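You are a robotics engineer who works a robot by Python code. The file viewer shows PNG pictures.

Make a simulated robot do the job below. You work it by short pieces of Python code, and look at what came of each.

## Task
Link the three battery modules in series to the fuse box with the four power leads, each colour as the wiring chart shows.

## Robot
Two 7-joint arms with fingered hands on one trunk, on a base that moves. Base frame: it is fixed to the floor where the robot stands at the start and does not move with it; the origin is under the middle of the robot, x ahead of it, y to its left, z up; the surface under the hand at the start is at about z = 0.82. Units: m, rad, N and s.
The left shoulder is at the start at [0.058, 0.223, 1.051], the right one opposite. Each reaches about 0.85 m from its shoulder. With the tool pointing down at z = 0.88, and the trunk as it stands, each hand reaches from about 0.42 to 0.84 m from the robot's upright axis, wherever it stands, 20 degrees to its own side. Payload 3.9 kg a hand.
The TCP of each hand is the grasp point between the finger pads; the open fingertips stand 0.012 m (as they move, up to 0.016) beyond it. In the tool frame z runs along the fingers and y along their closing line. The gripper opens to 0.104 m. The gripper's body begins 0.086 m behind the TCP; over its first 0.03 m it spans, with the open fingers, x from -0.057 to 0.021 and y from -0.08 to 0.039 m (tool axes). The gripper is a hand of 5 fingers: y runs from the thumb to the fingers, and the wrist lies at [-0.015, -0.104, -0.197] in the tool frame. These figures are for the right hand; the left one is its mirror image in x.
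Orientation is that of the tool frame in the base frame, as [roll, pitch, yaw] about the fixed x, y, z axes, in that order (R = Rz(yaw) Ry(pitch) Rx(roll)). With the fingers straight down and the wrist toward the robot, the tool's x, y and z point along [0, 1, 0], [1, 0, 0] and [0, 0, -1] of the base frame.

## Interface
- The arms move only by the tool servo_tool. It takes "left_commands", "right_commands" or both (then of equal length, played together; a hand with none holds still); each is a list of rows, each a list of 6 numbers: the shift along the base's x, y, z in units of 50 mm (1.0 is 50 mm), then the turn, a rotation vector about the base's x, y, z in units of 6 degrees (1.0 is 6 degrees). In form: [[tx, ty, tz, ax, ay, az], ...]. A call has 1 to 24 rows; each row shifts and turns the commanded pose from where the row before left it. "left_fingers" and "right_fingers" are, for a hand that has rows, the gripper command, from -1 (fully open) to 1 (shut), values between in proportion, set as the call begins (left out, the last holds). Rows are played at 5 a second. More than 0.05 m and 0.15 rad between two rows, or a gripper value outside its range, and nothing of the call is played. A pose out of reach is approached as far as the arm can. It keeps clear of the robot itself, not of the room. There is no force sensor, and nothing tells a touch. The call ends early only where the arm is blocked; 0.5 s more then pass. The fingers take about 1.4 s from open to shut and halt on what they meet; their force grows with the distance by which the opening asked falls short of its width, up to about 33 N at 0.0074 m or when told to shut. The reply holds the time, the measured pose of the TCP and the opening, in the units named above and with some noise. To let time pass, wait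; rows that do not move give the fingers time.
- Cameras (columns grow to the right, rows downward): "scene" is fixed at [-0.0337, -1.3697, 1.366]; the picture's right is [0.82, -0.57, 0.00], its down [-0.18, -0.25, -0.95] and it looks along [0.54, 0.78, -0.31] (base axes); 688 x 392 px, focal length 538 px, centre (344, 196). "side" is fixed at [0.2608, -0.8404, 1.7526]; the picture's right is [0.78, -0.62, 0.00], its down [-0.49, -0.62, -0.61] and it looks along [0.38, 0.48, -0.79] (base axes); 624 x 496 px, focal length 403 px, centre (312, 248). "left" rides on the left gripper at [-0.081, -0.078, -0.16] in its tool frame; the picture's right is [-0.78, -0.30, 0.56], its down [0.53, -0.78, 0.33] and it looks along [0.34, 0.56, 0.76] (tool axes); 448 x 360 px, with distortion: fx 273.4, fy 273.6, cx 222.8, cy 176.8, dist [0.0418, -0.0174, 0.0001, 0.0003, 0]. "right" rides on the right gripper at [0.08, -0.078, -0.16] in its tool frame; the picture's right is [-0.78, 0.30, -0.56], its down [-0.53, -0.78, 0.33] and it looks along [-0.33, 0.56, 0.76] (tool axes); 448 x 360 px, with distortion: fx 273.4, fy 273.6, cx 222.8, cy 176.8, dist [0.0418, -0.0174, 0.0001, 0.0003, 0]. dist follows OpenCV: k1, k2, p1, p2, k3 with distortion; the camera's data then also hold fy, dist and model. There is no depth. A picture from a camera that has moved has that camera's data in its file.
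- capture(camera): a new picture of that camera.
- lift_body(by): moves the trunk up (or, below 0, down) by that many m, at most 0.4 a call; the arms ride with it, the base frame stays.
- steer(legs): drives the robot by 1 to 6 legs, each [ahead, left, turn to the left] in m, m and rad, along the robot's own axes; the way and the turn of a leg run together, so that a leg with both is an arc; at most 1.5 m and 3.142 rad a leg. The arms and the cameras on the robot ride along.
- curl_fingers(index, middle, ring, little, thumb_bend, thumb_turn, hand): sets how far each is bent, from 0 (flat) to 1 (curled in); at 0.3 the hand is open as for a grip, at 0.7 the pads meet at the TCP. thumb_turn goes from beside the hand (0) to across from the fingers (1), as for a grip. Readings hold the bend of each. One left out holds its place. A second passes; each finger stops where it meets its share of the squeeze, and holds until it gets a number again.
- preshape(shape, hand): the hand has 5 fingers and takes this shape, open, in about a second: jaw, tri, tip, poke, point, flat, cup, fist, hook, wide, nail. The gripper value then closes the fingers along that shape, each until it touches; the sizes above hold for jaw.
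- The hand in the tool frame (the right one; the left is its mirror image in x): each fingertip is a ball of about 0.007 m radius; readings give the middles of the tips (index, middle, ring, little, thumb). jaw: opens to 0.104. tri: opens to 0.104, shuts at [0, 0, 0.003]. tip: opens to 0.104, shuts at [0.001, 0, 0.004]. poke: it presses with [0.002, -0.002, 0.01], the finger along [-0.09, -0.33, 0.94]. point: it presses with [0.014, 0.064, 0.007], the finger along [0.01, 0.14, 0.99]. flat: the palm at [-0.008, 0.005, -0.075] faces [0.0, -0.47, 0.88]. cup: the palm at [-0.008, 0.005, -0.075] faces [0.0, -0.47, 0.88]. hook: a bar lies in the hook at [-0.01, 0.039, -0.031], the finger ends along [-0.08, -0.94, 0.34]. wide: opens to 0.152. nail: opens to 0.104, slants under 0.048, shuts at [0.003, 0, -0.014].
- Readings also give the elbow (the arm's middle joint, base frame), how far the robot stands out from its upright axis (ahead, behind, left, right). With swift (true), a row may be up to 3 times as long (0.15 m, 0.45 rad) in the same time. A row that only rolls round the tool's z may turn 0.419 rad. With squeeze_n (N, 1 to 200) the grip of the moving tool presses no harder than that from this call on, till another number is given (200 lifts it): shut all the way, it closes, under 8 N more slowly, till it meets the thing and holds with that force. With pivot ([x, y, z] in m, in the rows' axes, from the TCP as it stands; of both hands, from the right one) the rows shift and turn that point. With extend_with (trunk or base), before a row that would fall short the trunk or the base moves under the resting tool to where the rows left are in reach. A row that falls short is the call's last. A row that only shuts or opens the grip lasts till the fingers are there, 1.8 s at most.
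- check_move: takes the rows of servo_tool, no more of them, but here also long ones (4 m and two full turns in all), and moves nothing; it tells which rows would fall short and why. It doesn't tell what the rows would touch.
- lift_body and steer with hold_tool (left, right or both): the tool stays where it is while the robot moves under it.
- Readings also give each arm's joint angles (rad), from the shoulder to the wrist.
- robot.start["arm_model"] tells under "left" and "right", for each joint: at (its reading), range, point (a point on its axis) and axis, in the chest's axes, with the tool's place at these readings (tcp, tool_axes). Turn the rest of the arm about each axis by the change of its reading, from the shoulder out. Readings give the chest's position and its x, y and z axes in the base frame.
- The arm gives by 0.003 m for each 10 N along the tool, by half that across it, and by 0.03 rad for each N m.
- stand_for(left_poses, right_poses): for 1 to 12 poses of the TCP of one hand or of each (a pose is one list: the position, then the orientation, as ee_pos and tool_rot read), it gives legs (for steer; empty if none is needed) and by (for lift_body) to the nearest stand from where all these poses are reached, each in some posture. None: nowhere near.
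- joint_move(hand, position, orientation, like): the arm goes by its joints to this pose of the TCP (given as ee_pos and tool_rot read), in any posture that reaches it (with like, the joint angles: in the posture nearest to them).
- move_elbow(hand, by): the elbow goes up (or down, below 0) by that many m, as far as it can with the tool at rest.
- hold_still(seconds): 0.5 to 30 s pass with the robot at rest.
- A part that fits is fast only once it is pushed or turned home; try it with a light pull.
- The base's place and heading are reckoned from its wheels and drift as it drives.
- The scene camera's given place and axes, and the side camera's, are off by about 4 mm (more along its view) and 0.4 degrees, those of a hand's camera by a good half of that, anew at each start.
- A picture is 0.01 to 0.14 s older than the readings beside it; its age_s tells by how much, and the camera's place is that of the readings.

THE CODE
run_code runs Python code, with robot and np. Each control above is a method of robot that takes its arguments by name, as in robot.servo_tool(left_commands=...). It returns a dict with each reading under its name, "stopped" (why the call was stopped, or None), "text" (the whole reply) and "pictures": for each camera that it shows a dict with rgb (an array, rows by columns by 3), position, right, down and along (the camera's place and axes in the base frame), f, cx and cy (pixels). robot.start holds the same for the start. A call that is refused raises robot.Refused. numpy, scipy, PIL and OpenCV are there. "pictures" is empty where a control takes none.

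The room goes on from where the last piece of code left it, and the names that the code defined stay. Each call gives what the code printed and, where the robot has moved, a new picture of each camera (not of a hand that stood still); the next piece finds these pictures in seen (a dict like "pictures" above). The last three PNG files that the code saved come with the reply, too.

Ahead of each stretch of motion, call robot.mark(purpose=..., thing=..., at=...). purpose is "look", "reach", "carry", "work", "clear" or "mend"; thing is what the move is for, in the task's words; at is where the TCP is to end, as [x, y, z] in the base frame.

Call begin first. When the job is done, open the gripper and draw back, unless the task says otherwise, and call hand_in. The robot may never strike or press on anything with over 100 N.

Request:
begin()

```text
The code runs in /workdir/runs/start0.
t: 0.0
left_ee_pos: [0.5027, -0.0416, 1.1464]
left_tool_rot: [-3.138, 0.0, 1.57]
left_gripper_width: 0.1037
left_shape: jaw
left_bend: [0.3, 0.3, 0.3, 0.3, 0.3, 0.97]
left_fingertips: [[-0.0061, 0.0577, 0.0031], [0.0115, 0.0592, 0.0042], [0.028, 0.0598, -0.0004], [0.0428, 0.0574, -0.0192], [-0.0001, -0.0589, 0.0018]]
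left_joint angles: [2.072, 0.042, -1.011, 1.379, 1.117, -2.012, 1.145]
left_elbow: [0.3648, 0.2219, 1.166]
right_ee_pos: [0.3709, -0.4348, 1.1242]
right_tool_rot: [-3.14, 0.001, 1.572]
right_gripper_width: 0.1037
right_shape: jaw
right_bend: [0.3, 0.3, 0.3, 0.3, 0.3, 0.97]
right_fingertips: [[0.0067, 0.0575, 0.0033], [-0.0104, 0.0584, 0.0039], [-0.0285, 0.0584, -0.0001], [-0.0427, 0.0563, -0.0195], [-0.0008, -0.0591, 0.0023]]
right_joint angles: [1.705, 1.356, -0.48, 1.862, 1.557, -2.014, 0.426]
right_elbow: [0.1377, -0.5435, 1.0694]
trunk travel left (down, up): [-0.175, 0.216]
robot x, y, heading: [-0.0043, 0.0021, 0.0]
stands out: [0.579, 0.424, 0.29, 0.613]
chest position: [0.0192, -0.0027, 1.0573]
chest axes: [[0.9858, 0.0004, -0.168], [0.0, 1.0, 0.0023], [0.168, -0.0022, 0.9858]]
at 0 s; pictures: scene, right, left, side
```

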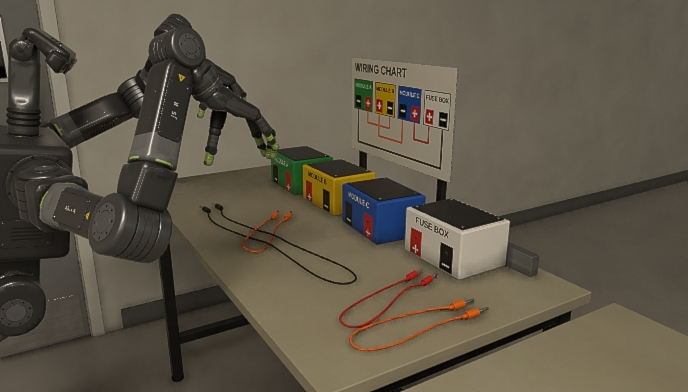

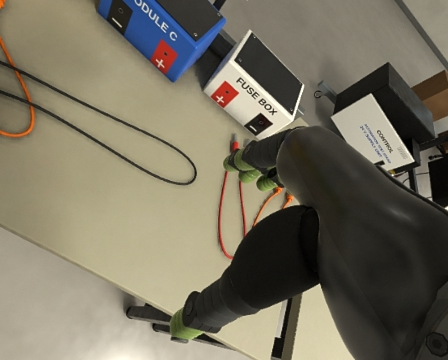

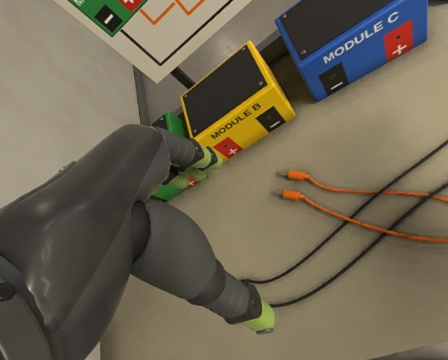

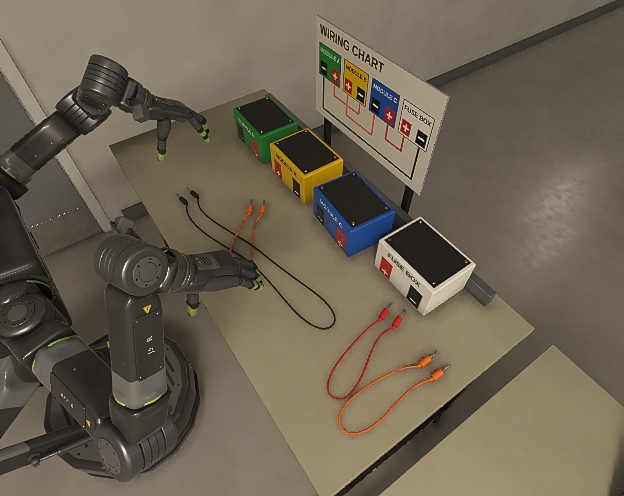

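```python
import cv2, json
from PIL import Image
print(robot.start.keys())
for k,v in robot.start.items():
    if k not in('pictures',): print(k, v)
P=robot.start['pictures']
for k,v in P.items():
    print(k,{a:(b if a!='rgb' else b.shape) for a,b in v.items()})
def crop(pic,x0,y0,x1,y1,s,name):
    im=Image.fromarray(pic['rgb'] if isinstance(pic,dict) else pic).crop((x0,y0,x1,y1)).resize((int((x1-x0)*s),int((y1-y0)*s)),Image.BICUBIC); im.save(name)
crop(P['scene'],340,50,470,190,7,'a.png')
crop(P['side'],300,5,460,200,5,'b.png')
crop(P['scene'],260,130,550,300,4,'c.png')
```

```text
dict_keys(['stopped', 'text', 't', 'left_ee_pos', 'left_tool_rot', 'left_gripper_width', 'left_shape', 'left_bend', 'left_fingertips', 'left_joint angles', 'left_elbow', 'right_ee_pos', 'right_tool_rot', 'right_gripper_width', 'right_shape', 'right_bend', 'right_fingertips', 'right_joint angles', 'right_elbow', 'trunk travel left (down, up)', 'robot x, y, heading', 'stands out', 'chest position', 'chest axes', 'pictures', 'arm_model'])
stopped None
text t: 0.0
left_ee_pos: [0.5027, -0.0416, 1.1464]
left_tool_rot: [-3.138, 0.0, 1.57]
left_gripper_width: 0.1037
left_shape: jaw
left_bend: [0.3, 0.3, 0.3, 0.3, 0.3, 0.97]
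left_fingertips: [[-0.0061, 0.0577, 0.0031], [0.0115, 0.0592, 0.0042], [0.028, 0.0598, -0.0004], [0.0428, 0.0574, -0.0192], [-0.0001, -0.0589, 0.0018]]
left_joint angles: [2.072, 0.042, -1.011, 1.379, 1.117, -2.012, 1.145]
left_elbow: [0.3648, 0.2219, 1.166]
right_ee_pos: [0.3709, -0.4348, 1.1242]
right_tool_rot: [-3.14, 0.001, 1.572]
right_gripper_width: 0.1037
right_shape: jaw
right_bend: [0.3, 0.3, 0.3, 0.3, 0.3, 0.97]
right_fingertips: [[0.0067, 0.0575, 0.0033], [-0.0104, 0.0584, 0.0039], [-0.0285, 0.0584, -0.0001], [-0.0427, 0.0563, -0.0195], [-0.0008, -0.0591, 0.0023]]
right_joint angles: [1.705, 1.356, -0.48, 1.862, 1.557, -2.014, 0.426]
right_elbow: [0.1377, -0.5435, 1.0694]
trunk travel left (down, up): [-0.175, 0.216]
robot x, y, heading: [-0.0043, 0.0021, 0.0]
stands out: [0.579, 0.424, 0.29, 0.613]
chest position: [0.0192, -0.0027, 1.0573]
chest axes: [[0.9858, 0.0004, -0.168], [0.0, 1.0, 0.0023], [0.168, -0.0022, 0.9858]]
t 0.0
left_ee_pos [0.5027, -0.0416, 1.1464]
left_tool_rot [-3.138, 0.0, 1.57]
left_gripper_width 0.1037
left_shape jaw
left_bend [0.3, 0.3, 0.3, 0.3, 0.3, 0.97]
left_fingertips [[-0.0061, 0.0577, 0.0031], [0.0115, 0.0592, 0.0042], [0.028, 0.0598, -0.0004], [0.0428, 0.0574, -0.0192], [-0.0001, -0.0589, 0.0018]]
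left_joint angles [2.072, 0.042, -1.011, 1.379, 1.117, -2.012, 1.145]
left_elbow [0.3648, 0.2219, 1.166]
right_ee_pos [0.3709, -0.4348, 1.1242]
right_tool_rot [-3.14, 0.001, 1.572]
right_gripper_width 0.1037
right_shape jaw
right_bend [0.3, 0.3, 0.3, 0.3, 0.3, 0.97]
right_fingertips [[0.0067, 0.0575, 0.0033], [-0.0104, 0.0584, 0.0039], [-0.0285, 0.0584, -0.0001], [-0.0427, 0.0563, -0.0195], [-0.0008, -0.0591, 0.0023]]
right_joint angles [1.705, 1.356, -0.48, 1.862, 1.557, -2.014, 0.426]
right_elbow [0.1377, -0.5435, 1.0694]
trunk travel left (down, up) [-0.175, 0.216]
robot x, y, heading [-0.0043, 0.0021, 0.0]
stands out [0.579, 0.424, 0.29, 0.613]
chest position [0.0192, -0.0027, 1.0573]
chest axes [[0.9858, 0.0004, -0.168], [0.0, 1.0, 0.0023], [0.168, -0.0022, 0.9858]]
arm_model {'left': {'at': [2.07136, 0.04224, -1.01002, 1.37846, 1.11736, -2.01149, 1.14406], 'range': [[-1.15192, 2.96706], [-0.40143, 2.56563], [-2.56563, 2.56563], [0.03491, 2.51327], [-2.86234, 2.86234], [-2.00713, 2.00713], [-3.00197, 3.00197]], 'point': [[0.0385, 0.1559, 0.0001], [0.0385, 0.2254, -0.0001], [0.1246, 0.2296, 0.0472], [0.3209, 0.2226, 0.1671], [0.3338, 0.1472, 0.2296], [0.3228, -0.0217, 0.3465], [0.3629, -0.0218, 0.3087]], 'axis': [[-0.0004, -1.0, 0.0022], [-0.4811, 0.0021, 0.8766], [-0.8759, -0.0429, -0.4806], [0.4269, -0.5331, -0.7304], [0.0533, 0.8212, -0.5682], [-0.6245, -0.4165, -0.6607], [-0.7275, 0.0025, 0.6861]], 'slides': [False, False, False, False, False, False, False], 'tcp': [0.459, -0.0373, 0.1696], 'tool_axes': [[-0.0002, 1.0, -0.0038], [0.9858, 0.0008, 0.1681], [0.1681, -0.0037, -0.9858]]}, 'right': {'at': [1.70588, 1.35682, -0.47997, 1.86174, 1.55753, -2.01463, 0.42569], 'range': [[-1.15192, 2.96706], [-0.40143, 2.56563], [-2.56563, 2.56563], [0.03491, 2.51327], [-2.86234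, 2.86234], [-2.00713, 2.00713], [-3.00197, 3.00197]], 'point': [[0.0383, -0.1512, 0.0008], [0.0383, -0.2207, 0.0009], [0.059, -0.3167, 0.004], [0.1136, -0.5388, 0.0299], [0.144, -0.5205, 0.1222], [0.1959, -0.4432, 0.3055], [0.2359, -0.4434, 0.2677]], 'axis': [[-0.0004, -1.0, 0.0022], [0.1361, -0.0023, -0.9907], [0.21, -0.9772, 0.0311], [-0.9216, -0.1873, 0.34], [0.2525, 0.3761, 0.8915], [0.2826, -0.9098, 0.3038], [0.7274, -0.0032, -0.6862]], 'slides': [False, False, False, False, False, False, False], 'tcp': [0.332, -0.429, 0.1285], 'tool_axes': [[0.0008, 1.0, -0.0039], [0.9858, -0.0001, 0.1679], [0.1679, -0.004, -0.9858]]}}
scene {'position': array([-0.0337, -1.3697,  1.366 ]), 'right': array([ 0.8216, -0.57  ,  0.    ]), 'down': array([-0.1764, -0.2542, -0.9509]), 'along': array([ 0.5421,  0.7813, -0.3094]), 'f': 538.5, 'cx': 344.0, 'cy': 196.0, 'age_s': 0.022, 'rgb': (392, 688, 3)}
right {'position': array([ 0.2929, -0.3549,  1.2831]), 'right': array([ 0.2967, -0.7768,  0.5555]), 'down': array([-0.7777, -0.5341, -0.3315]), 'along': array([ 0.5542, -0.3336, -0.7625]), 'f': 273.4, 'cx': 222.8, 'cy': 176.8, 'fy': 273.6, 'dist': array([ 0.0418, -0.0174,  0.0001,  0.0003,  0.    ]), 'model': 'radial', 'age_s': 0.043, 'rgb': (360, 448, 3)}
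left {'position': array([ 0.4257, -0.1232,  1.3063]), 'right': array([-0.2965, -0.7761, -0.5565]), 'down': array([-0.7778,  0.5343, -0.3309]), 'along': array([ 0.5542,  0.3347, -0.7621]), 'f': 273.4, 'cx': 222.8, 'cy': 176.8, 'fy': 273.6, 'dist': array([ 0.0418, -0.0174,  0.0001,  0.0003,  0.    ]), 'model': 'radial', 'age_s': 0.046, 'rgb': (360, 448, 3)}
side {'position': array([ 0.2608, -0.8404,  1.7526]), 'right': array([ 0.7846, -0.62  ,  0.    ]), 'down': array([-0.49  , -0.6201, -0.6127]), 'along': array([ 0.3799,  0.4807, -0.7903]), 'f': 403.1, 'cx': 312.0, 'cy': 248.0, 'age_s': 0.024, 'rgb': (496, 624, 3)}
at 0 s; pictures: a.png, b.png, c.png
```

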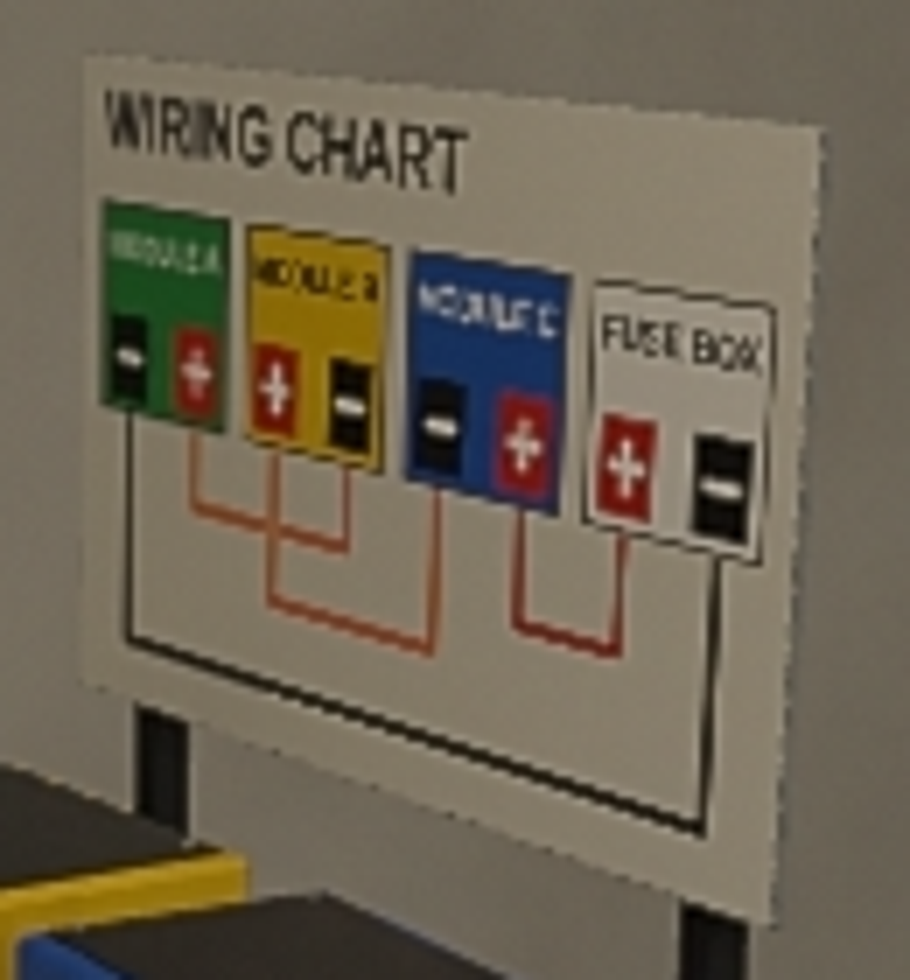

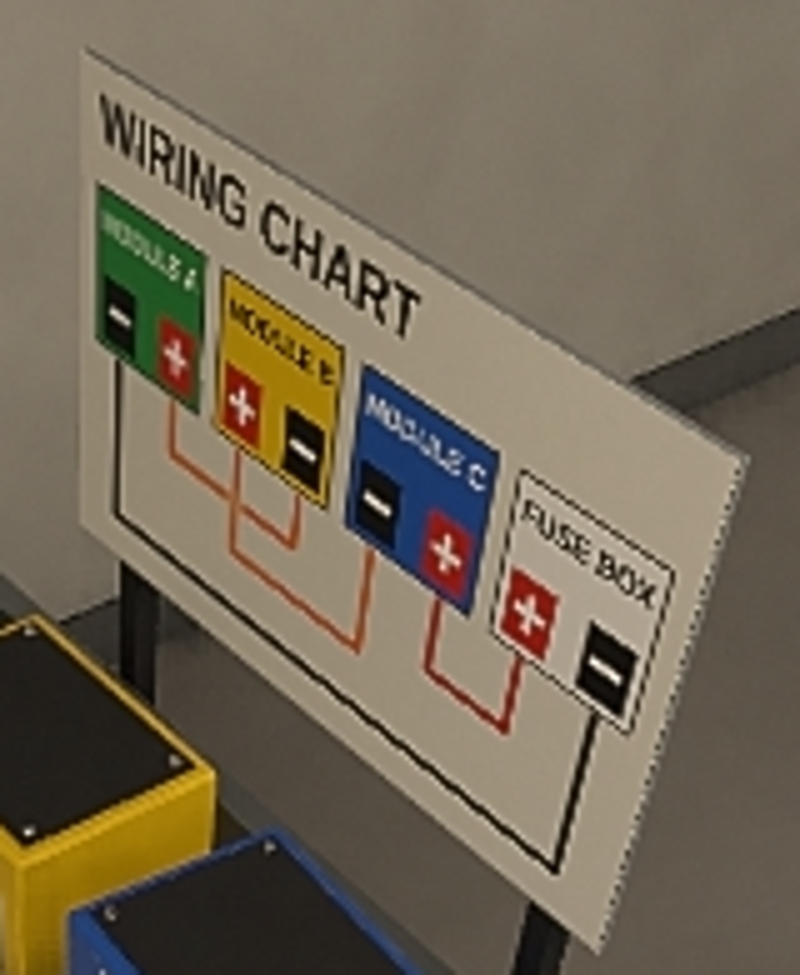

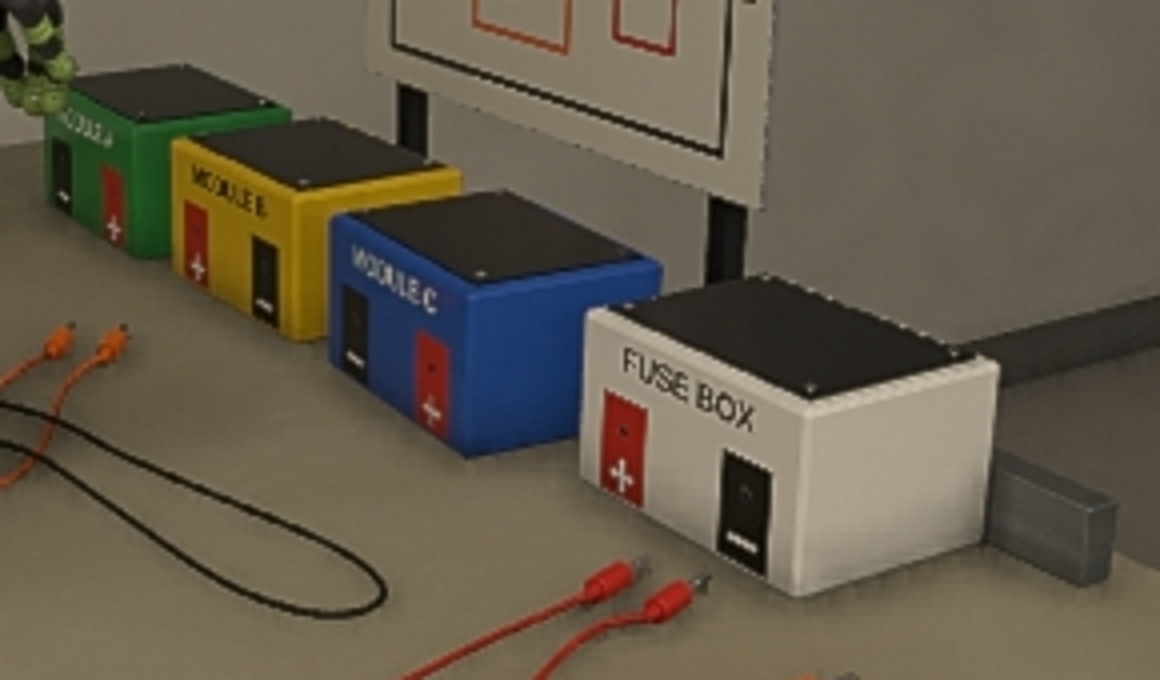

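```python
def avg(cam,n=6):
    ims=[];p=None
    for i in range(n):
        r=robot.capture(camera=cam); p=dict(r['pictures'][cam]); ims.append(p['rgb'].astype(float))
    p['rgb']=np.clip(np.mean(ims,0),0,255).round().astype(np.uint8); return p
A={c:avg(c,8) for c in ['scene','side','left','right']}
def crop(pic,x0,y0,x1,y1,s,name,gain=1.0,grid=10):
    from PIL import ImageDraw
    a=pic['rgb'] if isinstance(pic,dict) else pic
    a=np.clip(a.astype(float)*gain,0,255).astype(np.uint8)
    im=Image.fromarray(a).crop((x0,y0,x1,y1)).resize((int((x1-x0)*s),int((y1-y0)*s)),Image.BICUBIC)
    d=ImageDraw.Draw(im)
    if grid:
        for x in range((x0//grid+1)*grid,x1,grid):
            X=(x-x0+0.5)*s; d.line([(X,0),(X,6)],fill=(0,255,255)); d.text((X-8,8),str(x),fill=(0,255,255))
        for y in range((y0//grid+1)*grid,y1,grid):
            Y=(y-y0+0.5)*s; d.line([(0,Y),(6,Y)],fill=(0,255,255)); d.text((8,Y-5),str(y),fill=(0,255,255))
    if name: im.save(name)
    return im
crop(A['side'],160,90,400,340,4.5,'a.png',1.3,20)
crop(A['side'],310,210,510,450,5,'b.png',1.3,20)
crop(A['left'],150,0,448,330,3.5,'c.png',1.1,20)
print(robot.capture(camera='side')['text'])
```

```text
taken
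at 0 s; pictures: a.png, b.png, c.png
```

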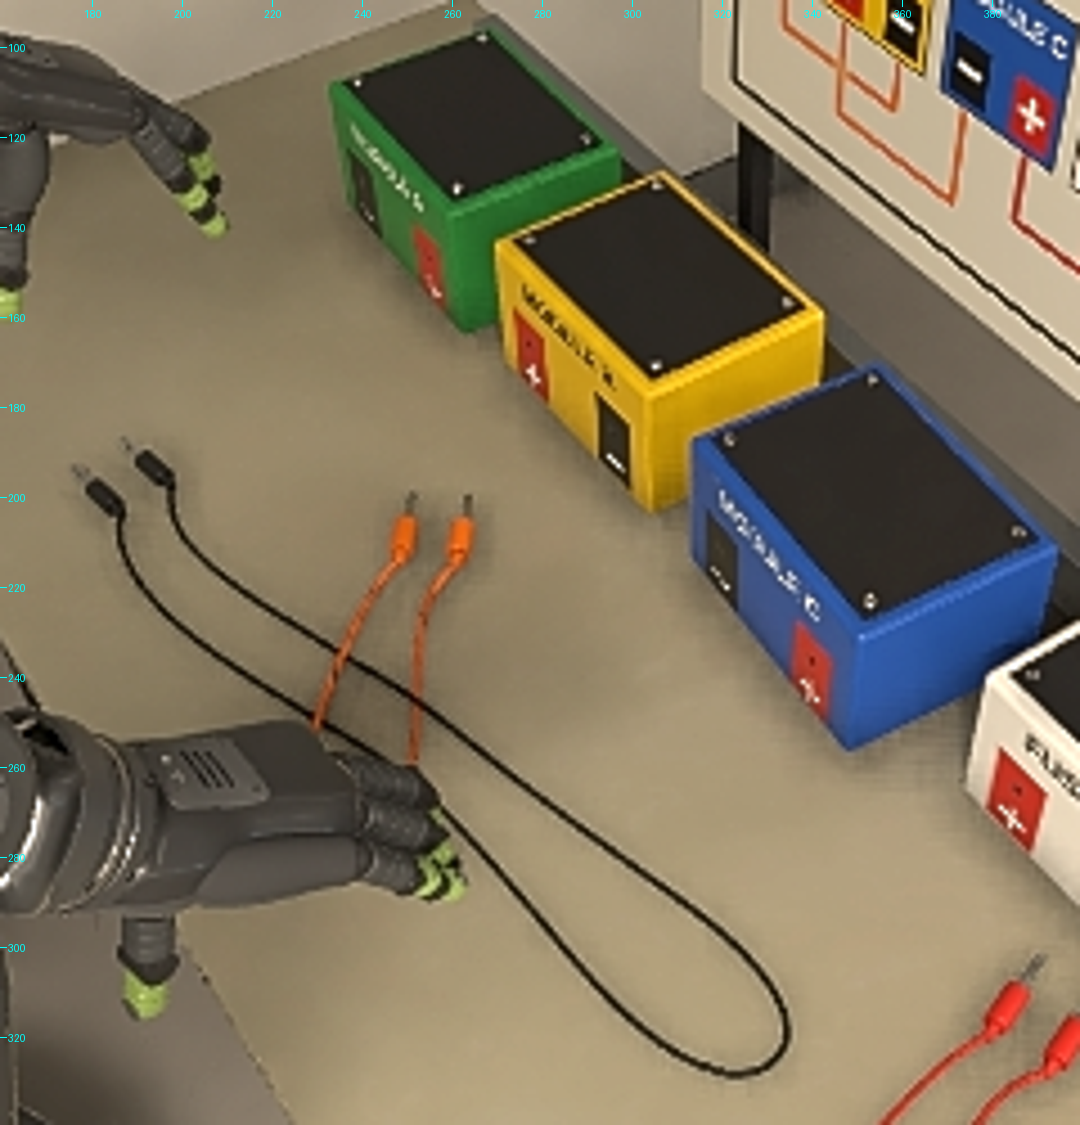

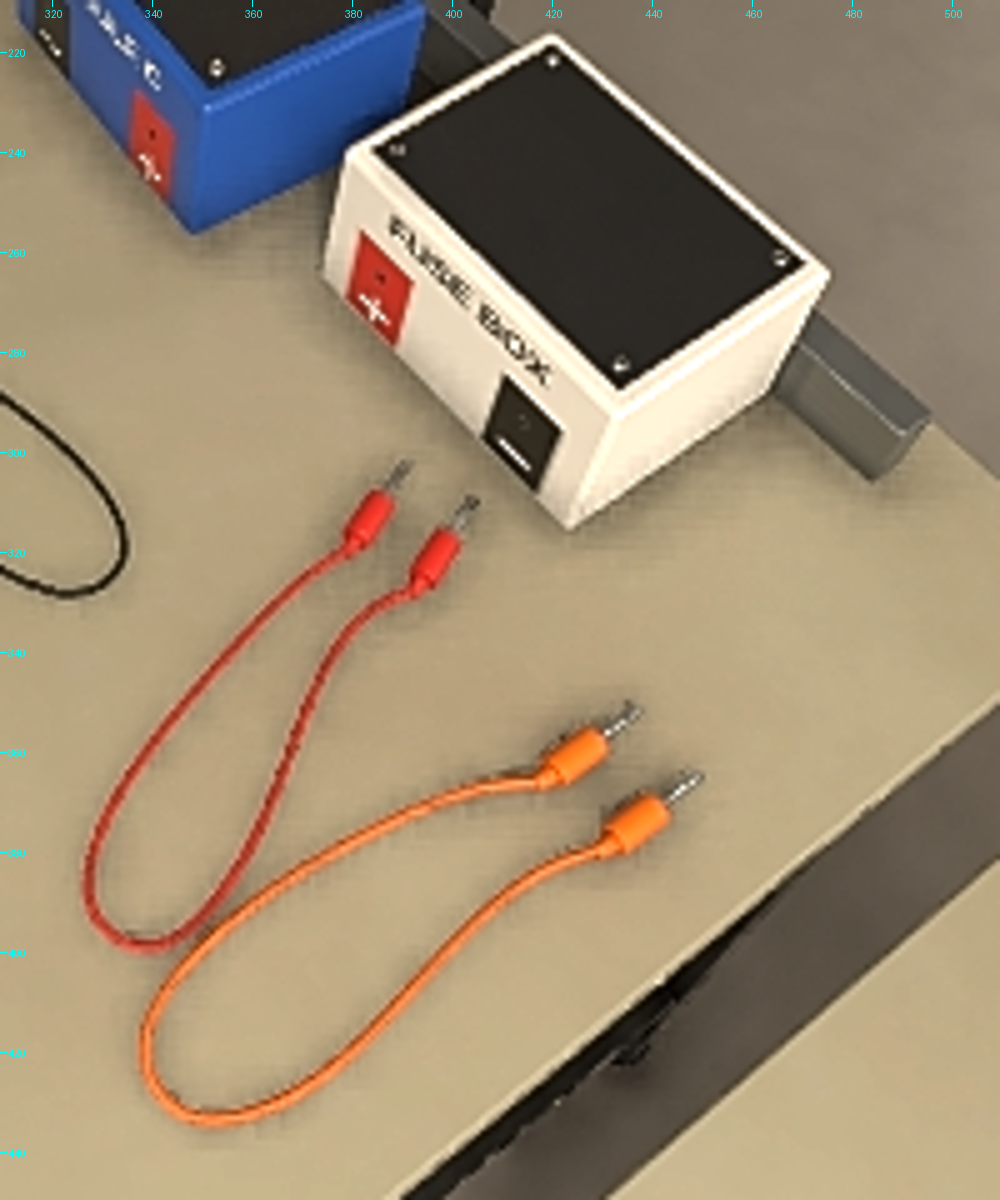

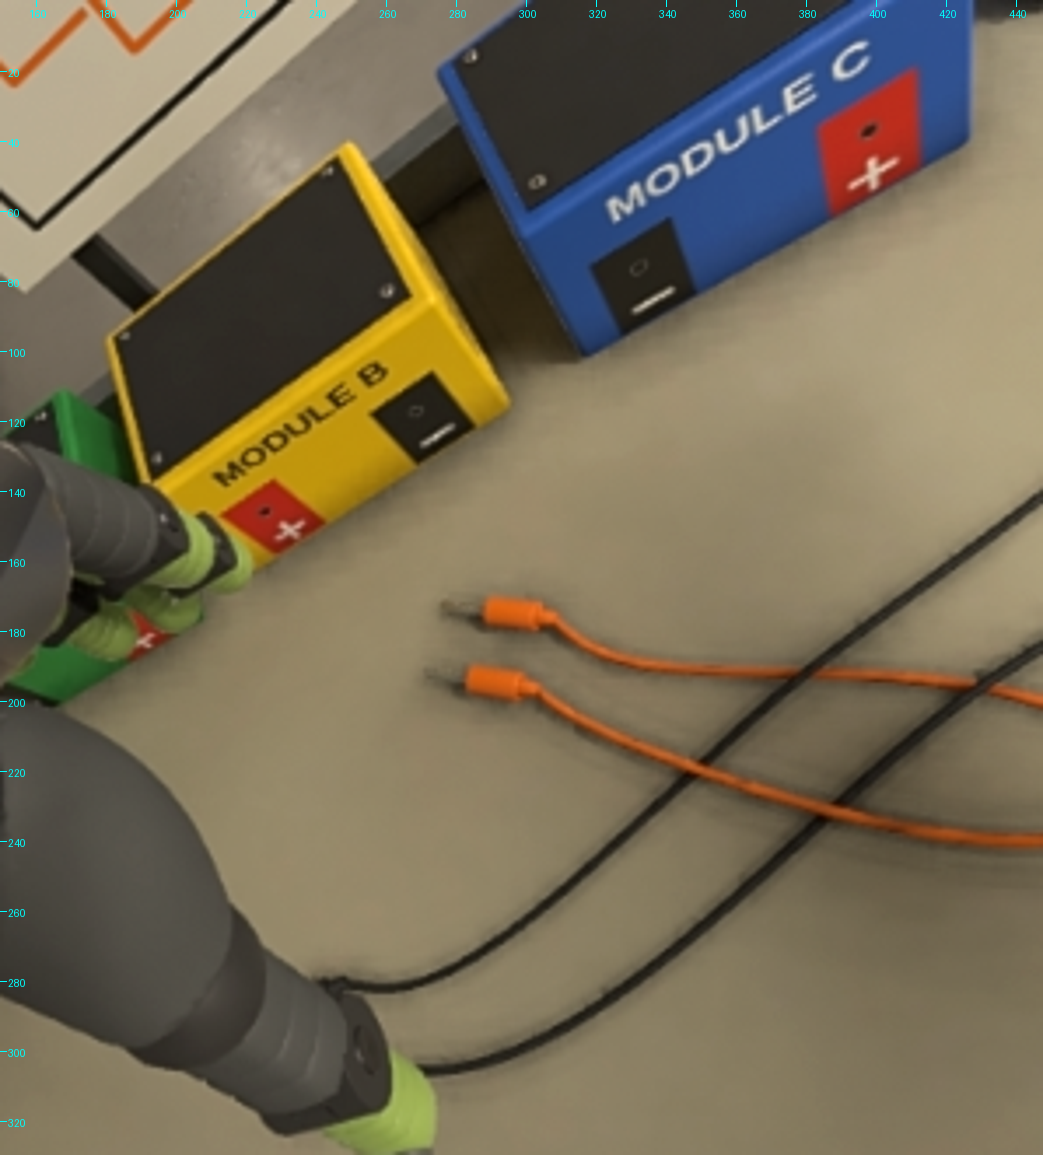

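```python
crop(A['scene'],190,135,370,295,6,'a.png',1.4,10)
crop(A['scene'],330,185,530,360,5.5,'b.png',1.4,10)
crop(A['right'],0,0,320,270,3.5,'c.png',1.0,20)
```

```text
at 0 s; pictures: a.png, b.png, c.png
```

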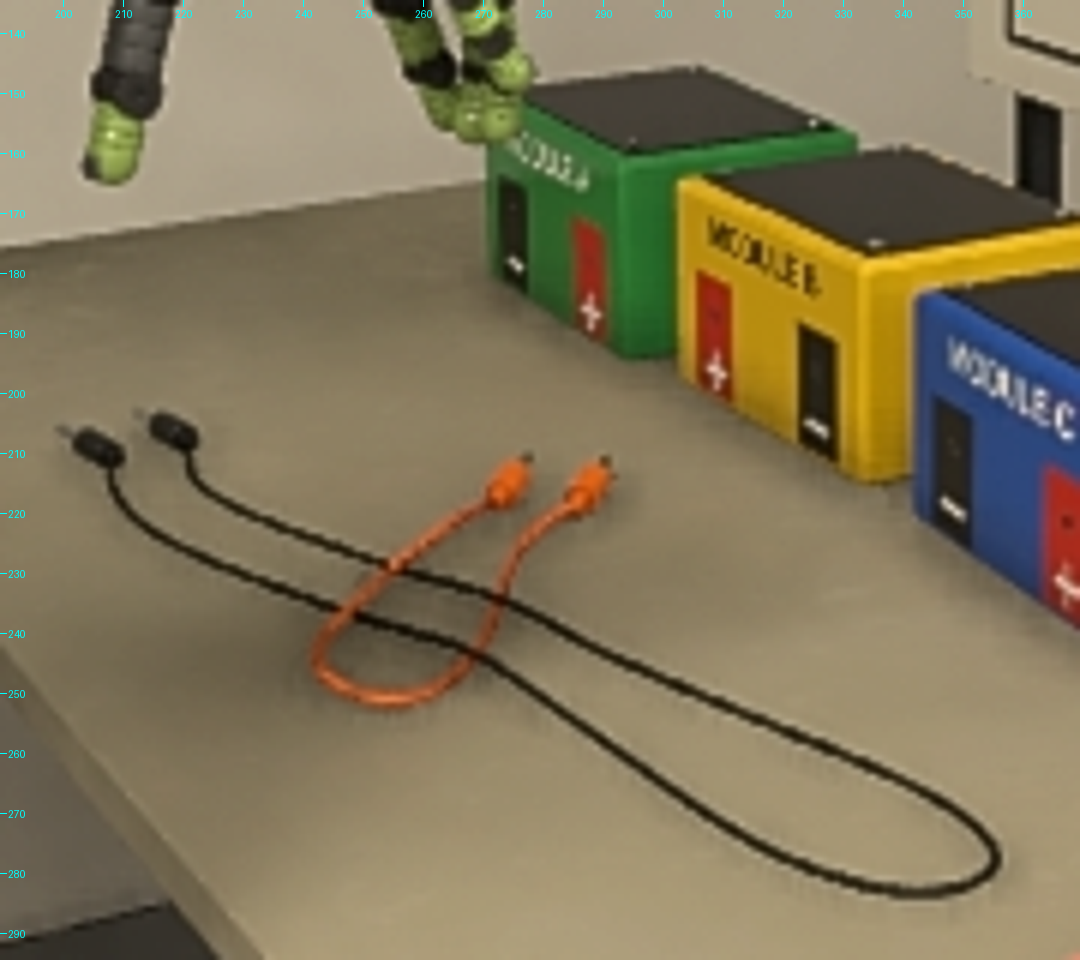

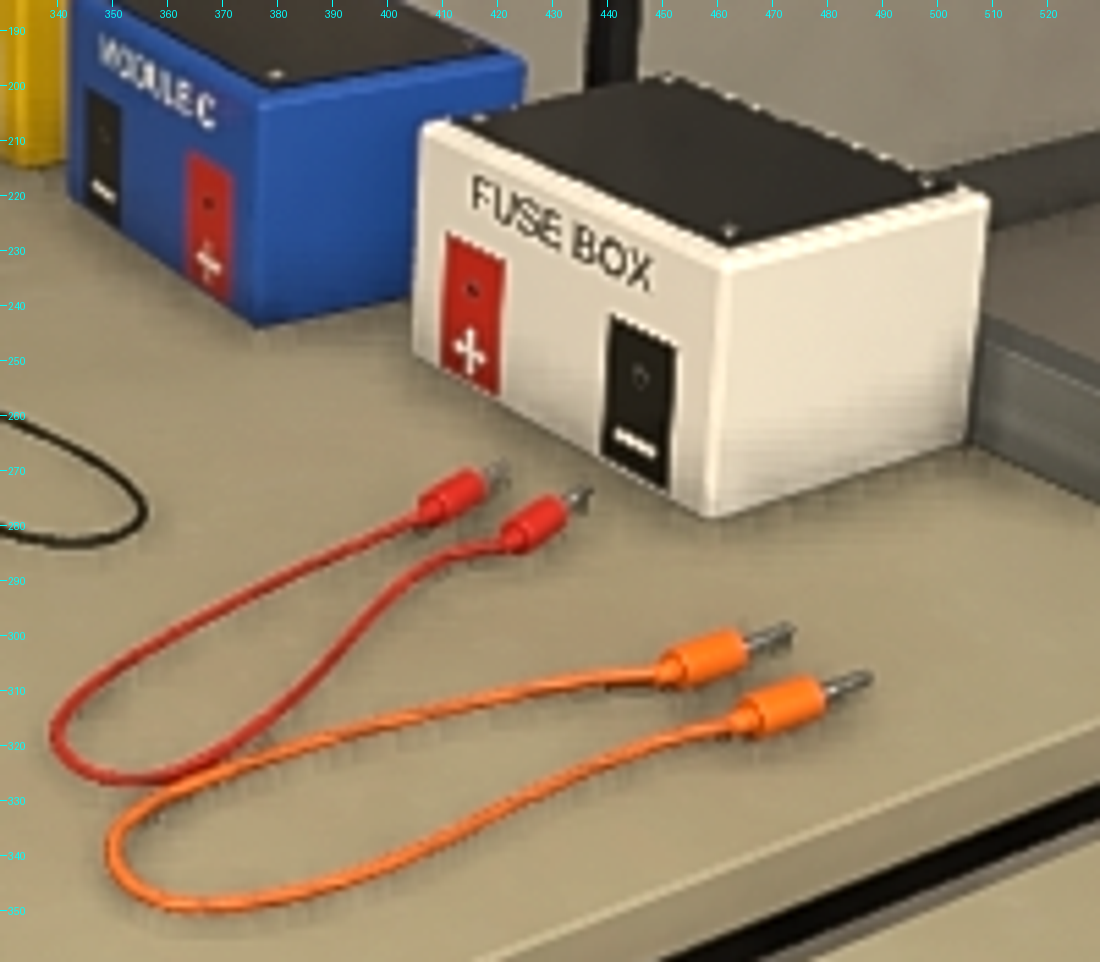

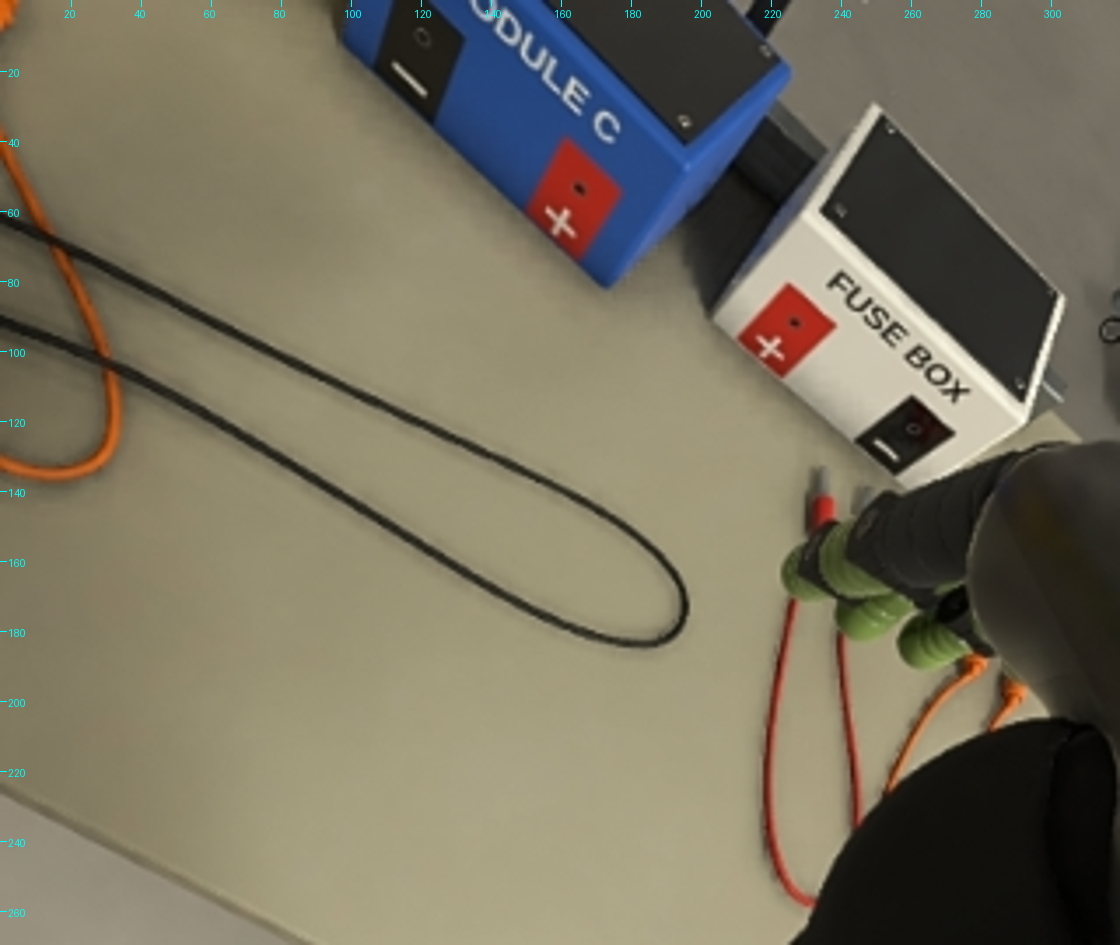

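```python
from scipy.spatial.transform import Rotation as Rot
from scipy.optimize import least_squares
np.set_printoptions(precision=4,suppress=True,linewidth=150)
def camR(p): 
    M=np.array([p['right'],p['down'],p['along']],float).T
    u,_,vt=np.linalg.svd(M); return u@vt
def proj(p,X):
    X=np.atleast_2d(X); c=(X-p['position'])@camR(p); x=c[:,0]/c[:,2]; y=c[:,1]/c[:,2]
    if 'dist' in p:
        k1,k2,p1,p2,k3=p['dist']; r2=x*x+y*y; f=1+k1*r2+k2*r2*r2
        x,y=x*f+2*p1*x*y+p2*(r2+2*x*x), y*f+p1*(r2+2*y*y)+2*p2*x*y
    return np.stack([p['f']*x+p['cx'],p.get('fy',p['f'])*y+p['cy']],1)
def ray(p,uv):
    x=(uv[0]-p['cx'])/p['f']; y=(uv[1]-p['cy'])/p.get('fy',p['f'])
    if 'dist' in p:
        k1,k2,p1,p2,k3=p['dist']; x0,y0=x,y
        for i in range(10):
            r2=x*x+y*y; f=1+k1*r2+k2*r2*r2
            x,y=(x0-2*p1*x*y-p2*(r2+2*x*x))/f,(y0-p1*(r2+2*y*y)-2*p2*x*y)/f
    d=camR(p)@np.array([x,y,1]); return d/np.linalg.norm(d)
def onz(p,uv,z):
    d=ray(p,uv); return p['position']+d*(z-p['position'][2])/d[2]
def tri(obs):
    M=np.zeros((3,3));b=np.zeros(3)
    for p,uv in obs:
        d=ray(p,uv);Q=np.eye(3)-np.outer(d,d);M+=Q;b+=Q@p['position']
    return np.linalg.solve(M,b)
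def adj(p,d):
    q=dict(p); R=camR(p); R2=R@Rot.from_rotvec(d[3:]).as_matrix()
    q['position']=p['position']+R@d[:3]; q['right'],q['down'],q['along']=R2.T; return q
O=[]
def add(cam,x0,y0,s,pts):
    for k,(X,Y) in pts.items(): O.append((cam,k,np.array([x0+X/s,y0+Y/s])))
add('side',160,90,4.5,{'AFL':(357,83),'ABL':(482,38),'ABR':(586,140),'AFR':(457,188),'BFL':(529,240),'BBL':(657,184),'BBR':(788,302),'BFR':(656,366),'CFL':(729,439),'CBL':(872,379),'CBR':(1019,532),'CFR':(870,600),'B+':(529,345),'A+':(427,257),'o1a':(404,536),'o1b':(461,538),'ka':(104,497),'kb':(153,467)})
add('side',310,210,5,{'FFL':(398,149),'FBL':(552,60),'FBR':(780,258),'FFR':(621,363),'F+':(380,277),'F-':(523,421),'C+':(151,133),'ra':(371,515),'rb':(438,554),'o2a':(579,753),'o2b':(640,820)})
add('left',150,0,3.5,{'CBL':(471,56),'CFL':(538,182),'BBR':(327,171),'BFR':(387,291),'BBL':(125,336),'BFL':(157,458),'ABR':(41,415),'C+':(869,130),'C-':(639,267),'B-':(416,411),'B+':(265,511),'o1a':(495,683),'o1b':(513,613)})
add('right',0,0,3.5,{'CFR':(685,121),'CBR':(767,50),'C-':(422,37),'C+':(579,188),'F+':(794,322),'F-':(914,428),'FFL':(840,211),'FBL':(891,130),'FBR':(1053,295),'FFR':(1020,384)})
add('scene',330,185,5.5,{'CFR':(275,74),'CBR':(470,44),'FFL':(480,119),'FBL':(667,77),'FBR':(928,183),'FFR':(731,231),'C+':(208,203),'F+':(472,289),'F-':(640,376),'C-':(104,137),'ra':(456,493),'rb':(536,520),'o2a':(709,655),'o2b':(786,703)})
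add('scene',190,135,6,{'AFR':(633,142),'ABR':(813,123),'BFR':(876,243),'B+':(713,317),'A+':(589,259),'o1a':(509,479),'o1b':(590,484),'ka':(97,446),'kb':(173,430)})
names=sorted({k for c,k,_ in O if sum(1 for o in O if o[1]==k)>1})
cams=['scene','side','left','right']
X0=np.array([tri([(A[c],uv) for c,k,uv in O if k==n]) for n in names])
sig={'scene':[.004,.004,.006,.007,.007,.007],'side':[.004,.004,.006,.007,.007,.007],'left':[.002,.002,.003,.004,.004,.004],'right':[.002,.002,.003,.004,.004,.004]}
def res(v):
    C={c:adj(A[c],v[6*i:6*i+6]) for i,c in enumerate(cams)}; X=v[24:].reshape(-1,3); r=[]
    for c,k,uv in O:
        if k in names: r+=list((proj(C[c],X[names.index(k)])[0]-uv)/0.35)
    for i,c in enumerate(cams): r+=list(v[6*i:6*i+6]/np.array(sig[c]))
    zs=[X[i,2] for i,n in enumerate(names) if len(n)==3 and n[0] in 'ABCF']
    r+=list((np.array(zs)-np.mean(zs))/0.0005)
    zs=[X[i,2] for i,n in enumerate(names) if n[0] in 'okr']
    r+=list((np.array(zs)-np.mean(zs))/0.0007)
    return np.array(r)
s=least_squares(res,np.r_[np.zeros(24),X0.ravel()],x_scale=0.003)
print(np.sqrt(np.mean(s.fun**2)))
D={c:s.x[6*i:6*i+6] for i,c in enumerate(cams)}; print(D)
C={c:adj(A[c],D[c]) for c in cams}
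PT={n:s.x[24:].reshape(-1,3)[i] for i,n in enumerate(names)}
for n in names: print(n,PT[n],X0[names.index(n)])
```

```text
0.37885327199331054
{'scene': array([-0.0004, -0.0024, -0.0036,  0.0022, -0.0005, -0.0007]), 'side': array([-0.0011, -0.0013, -0.0011, -0.0004, -0.0024,  0.0017]), 'left': array([ 0.001 ,  0.001 ,  0.0001, -0.0012,  0.0005,  0.0013]), 'right': array([ 0.0003, -0.0011,  0.0018,  0.0019,  0.0001,  0.0009])}
A+ [0.8016 0.1668 0.8699] [0.8082 0.1734 0.8607]
ABR [0.9294 0.1304 0.9386] [0.9366 0.135  0.9319]
AFR [0.8196 0.1424 0.9387] [0.8251 0.1467 0.9315]
B+ [0.8042 0.0355 0.8693] [0.8102 0.039  0.8623]
BBL [0.9362 0.0524 0.9386] [0.9423 0.054  0.9358]
BBR [ 0.9267 -0.1072  0.9386] [ 0.9321 -0.1072  0.9363]
BFL [0.8268 0.0594 0.9386] [0.8323 0.0611 0.9349]
BFR [ 0.8166 -0.1004  0.9385] [ 0.8216 -0.0994  0.9331]
C+ [ 0.7718 -0.317   0.8691] [ 0.7752 -0.3176  0.8648]
C- [ 0.7875 -0.208   0.8681] [ 0.7911 -0.2075  0.8632]
CBL [ 0.9194 -0.2015  0.9386] [ 0.9245 -0.2022  0.9367]
CBR [ 0.8973 -0.3604  0.9387] [ 0.9013 -0.3603  0.9335]
CFL [ 0.8101 -0.1864  0.9386] [ 0.8146 -0.1871  0.9364]
CFR [ 0.7885 -0.3453  0.9387] [ 0.7924 -0.345   0.9334]
F+ [ 0.8028 -0.4693  0.869 ] [ 0.8058 -0.4702  0.8642]
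F- [ 0.7965 -0.5793  0.8692] [ 0.7986 -0.5808  0.8652]
FBL [ 0.9333 -0.4541  0.9387] [ 0.9367 -0.4547  0.9345]
FBR [ 0.9232 -0.6152  0.9386] [ 0.9255 -0.6167  0.9353]
FFL [ 0.8245 -0.4464  0.9385] [ 0.828  -0.4469  0.9336]
FFR [ 0.8145 -0.6068  0.9385] [ 0.8167 -0.6084  0.9348]
ka [0.4984 0.1318 0.8293] [0.5023 0.1352 0.8216]
kb [0.5404 0.1365 0.8291] [0.5452 0.1425 0.8197]
o1a [ 0.6447 -0.0326  0.8295] [ 0.6491 -0.0311  0.8233]
o1b [ 0.6749 -0.0592  0.8293] [ 0.6795 -0.0577  0.8228]
o2a [ 0.7041 -0.7106  0.8293] [ 0.7074 -0.7112  0.8242]
o2b [ 0.7017 -0.7503  0.8293] [ 0.7049 -0.7509  0.8243]
ra [ 0.7168 -0.5578  0.8293] [ 0.7205 -0.5576  0.8233]
rb [ 0.7272 -0.5946  0.8293] [ 0.7309 -0.5947  0.8237]
at 0 s; pictures: none, as the robot has not moved
```

```python
from PIL import ImageDraw
def ortho(p,z,x0,x1,y0,y1,res,name=None,gain=1.25,step=0.1):
    xs=np.arange(x1,x0,-res); ys=np.arange(y1,y0,-res)
    Y,X=np.meshgrid(ys,xs); W=np.stack([X.ravel(),Y.ravel(),np.full(X.size,z)],1)
    uv=proj(p,W)-0.5
    back=((W-p['position'])@p['along'])<0.02; uv[back]=-10
    im=cv2.remap(p['rgb'],uv[:,0].reshape(X.shape).astype(np.float32),uv[:,1].reshape(X.shape).astype(np.float32),cv2.INTER_CUBIC)
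    im=Image.fromarray(np.clip(im*float(gain),0,255).astype(np.uint8)); d=ImageDraw.Draw(im)
    for x in np.arange(np.ceil(x0/step)*step,x1,step):
        d.text((2,(x1-x)/res-5),'%.2f'%x,fill=(0,255,255))
        for y in np.arange(np.ceil(y0/step)*step,y1,step):
            u,v=(y1-y)/res,(x1-x)/res; d.line([(u-3,v),(u+3,v)],fill=(0,255,255)); d.line([(u,v-3),(u,v+3)],fill=(0,255,255))
    for y in np.arange(np.ceil(y0/step)*step,y1,step): d.text(((y1-y)/res-12,2),'%.2f'%y,fill=(0,255,255))
    if name: im.save(name)
    return im
ortho(C['side'],0.823,0.25,1.1,-1.0,0.6,0.0012,'a.png')
ortho(C['scene'],0.823,0.25,1.1,-1.0,0.6,0.0012,'b.png')
ortho(C['side'],0.0,-0.6,1.6,-1.2,1.6,0.0025,'c.png',1.6,0.2)
for uv in [(177,379),(122,328),(95,335),(160,320),(530,212),(687,180)]: print(uv,onz(C['scene'],uv,0))
```

```text
(177, 379) [0.4589 0.5228 0.    ]
(122, 328) [0.3705 1.0462 0.    ]
(95, 335) [0.2538 1.0545 0.    ]
(160, 320) [0.539  1.0165 0.    ]
(530, 212) [3.3153 0.9877 0.    ]
(687, 180) [5.2256 0.7258 0.    ]
at 0 s; pictures: a.png, b.png, c.png
```

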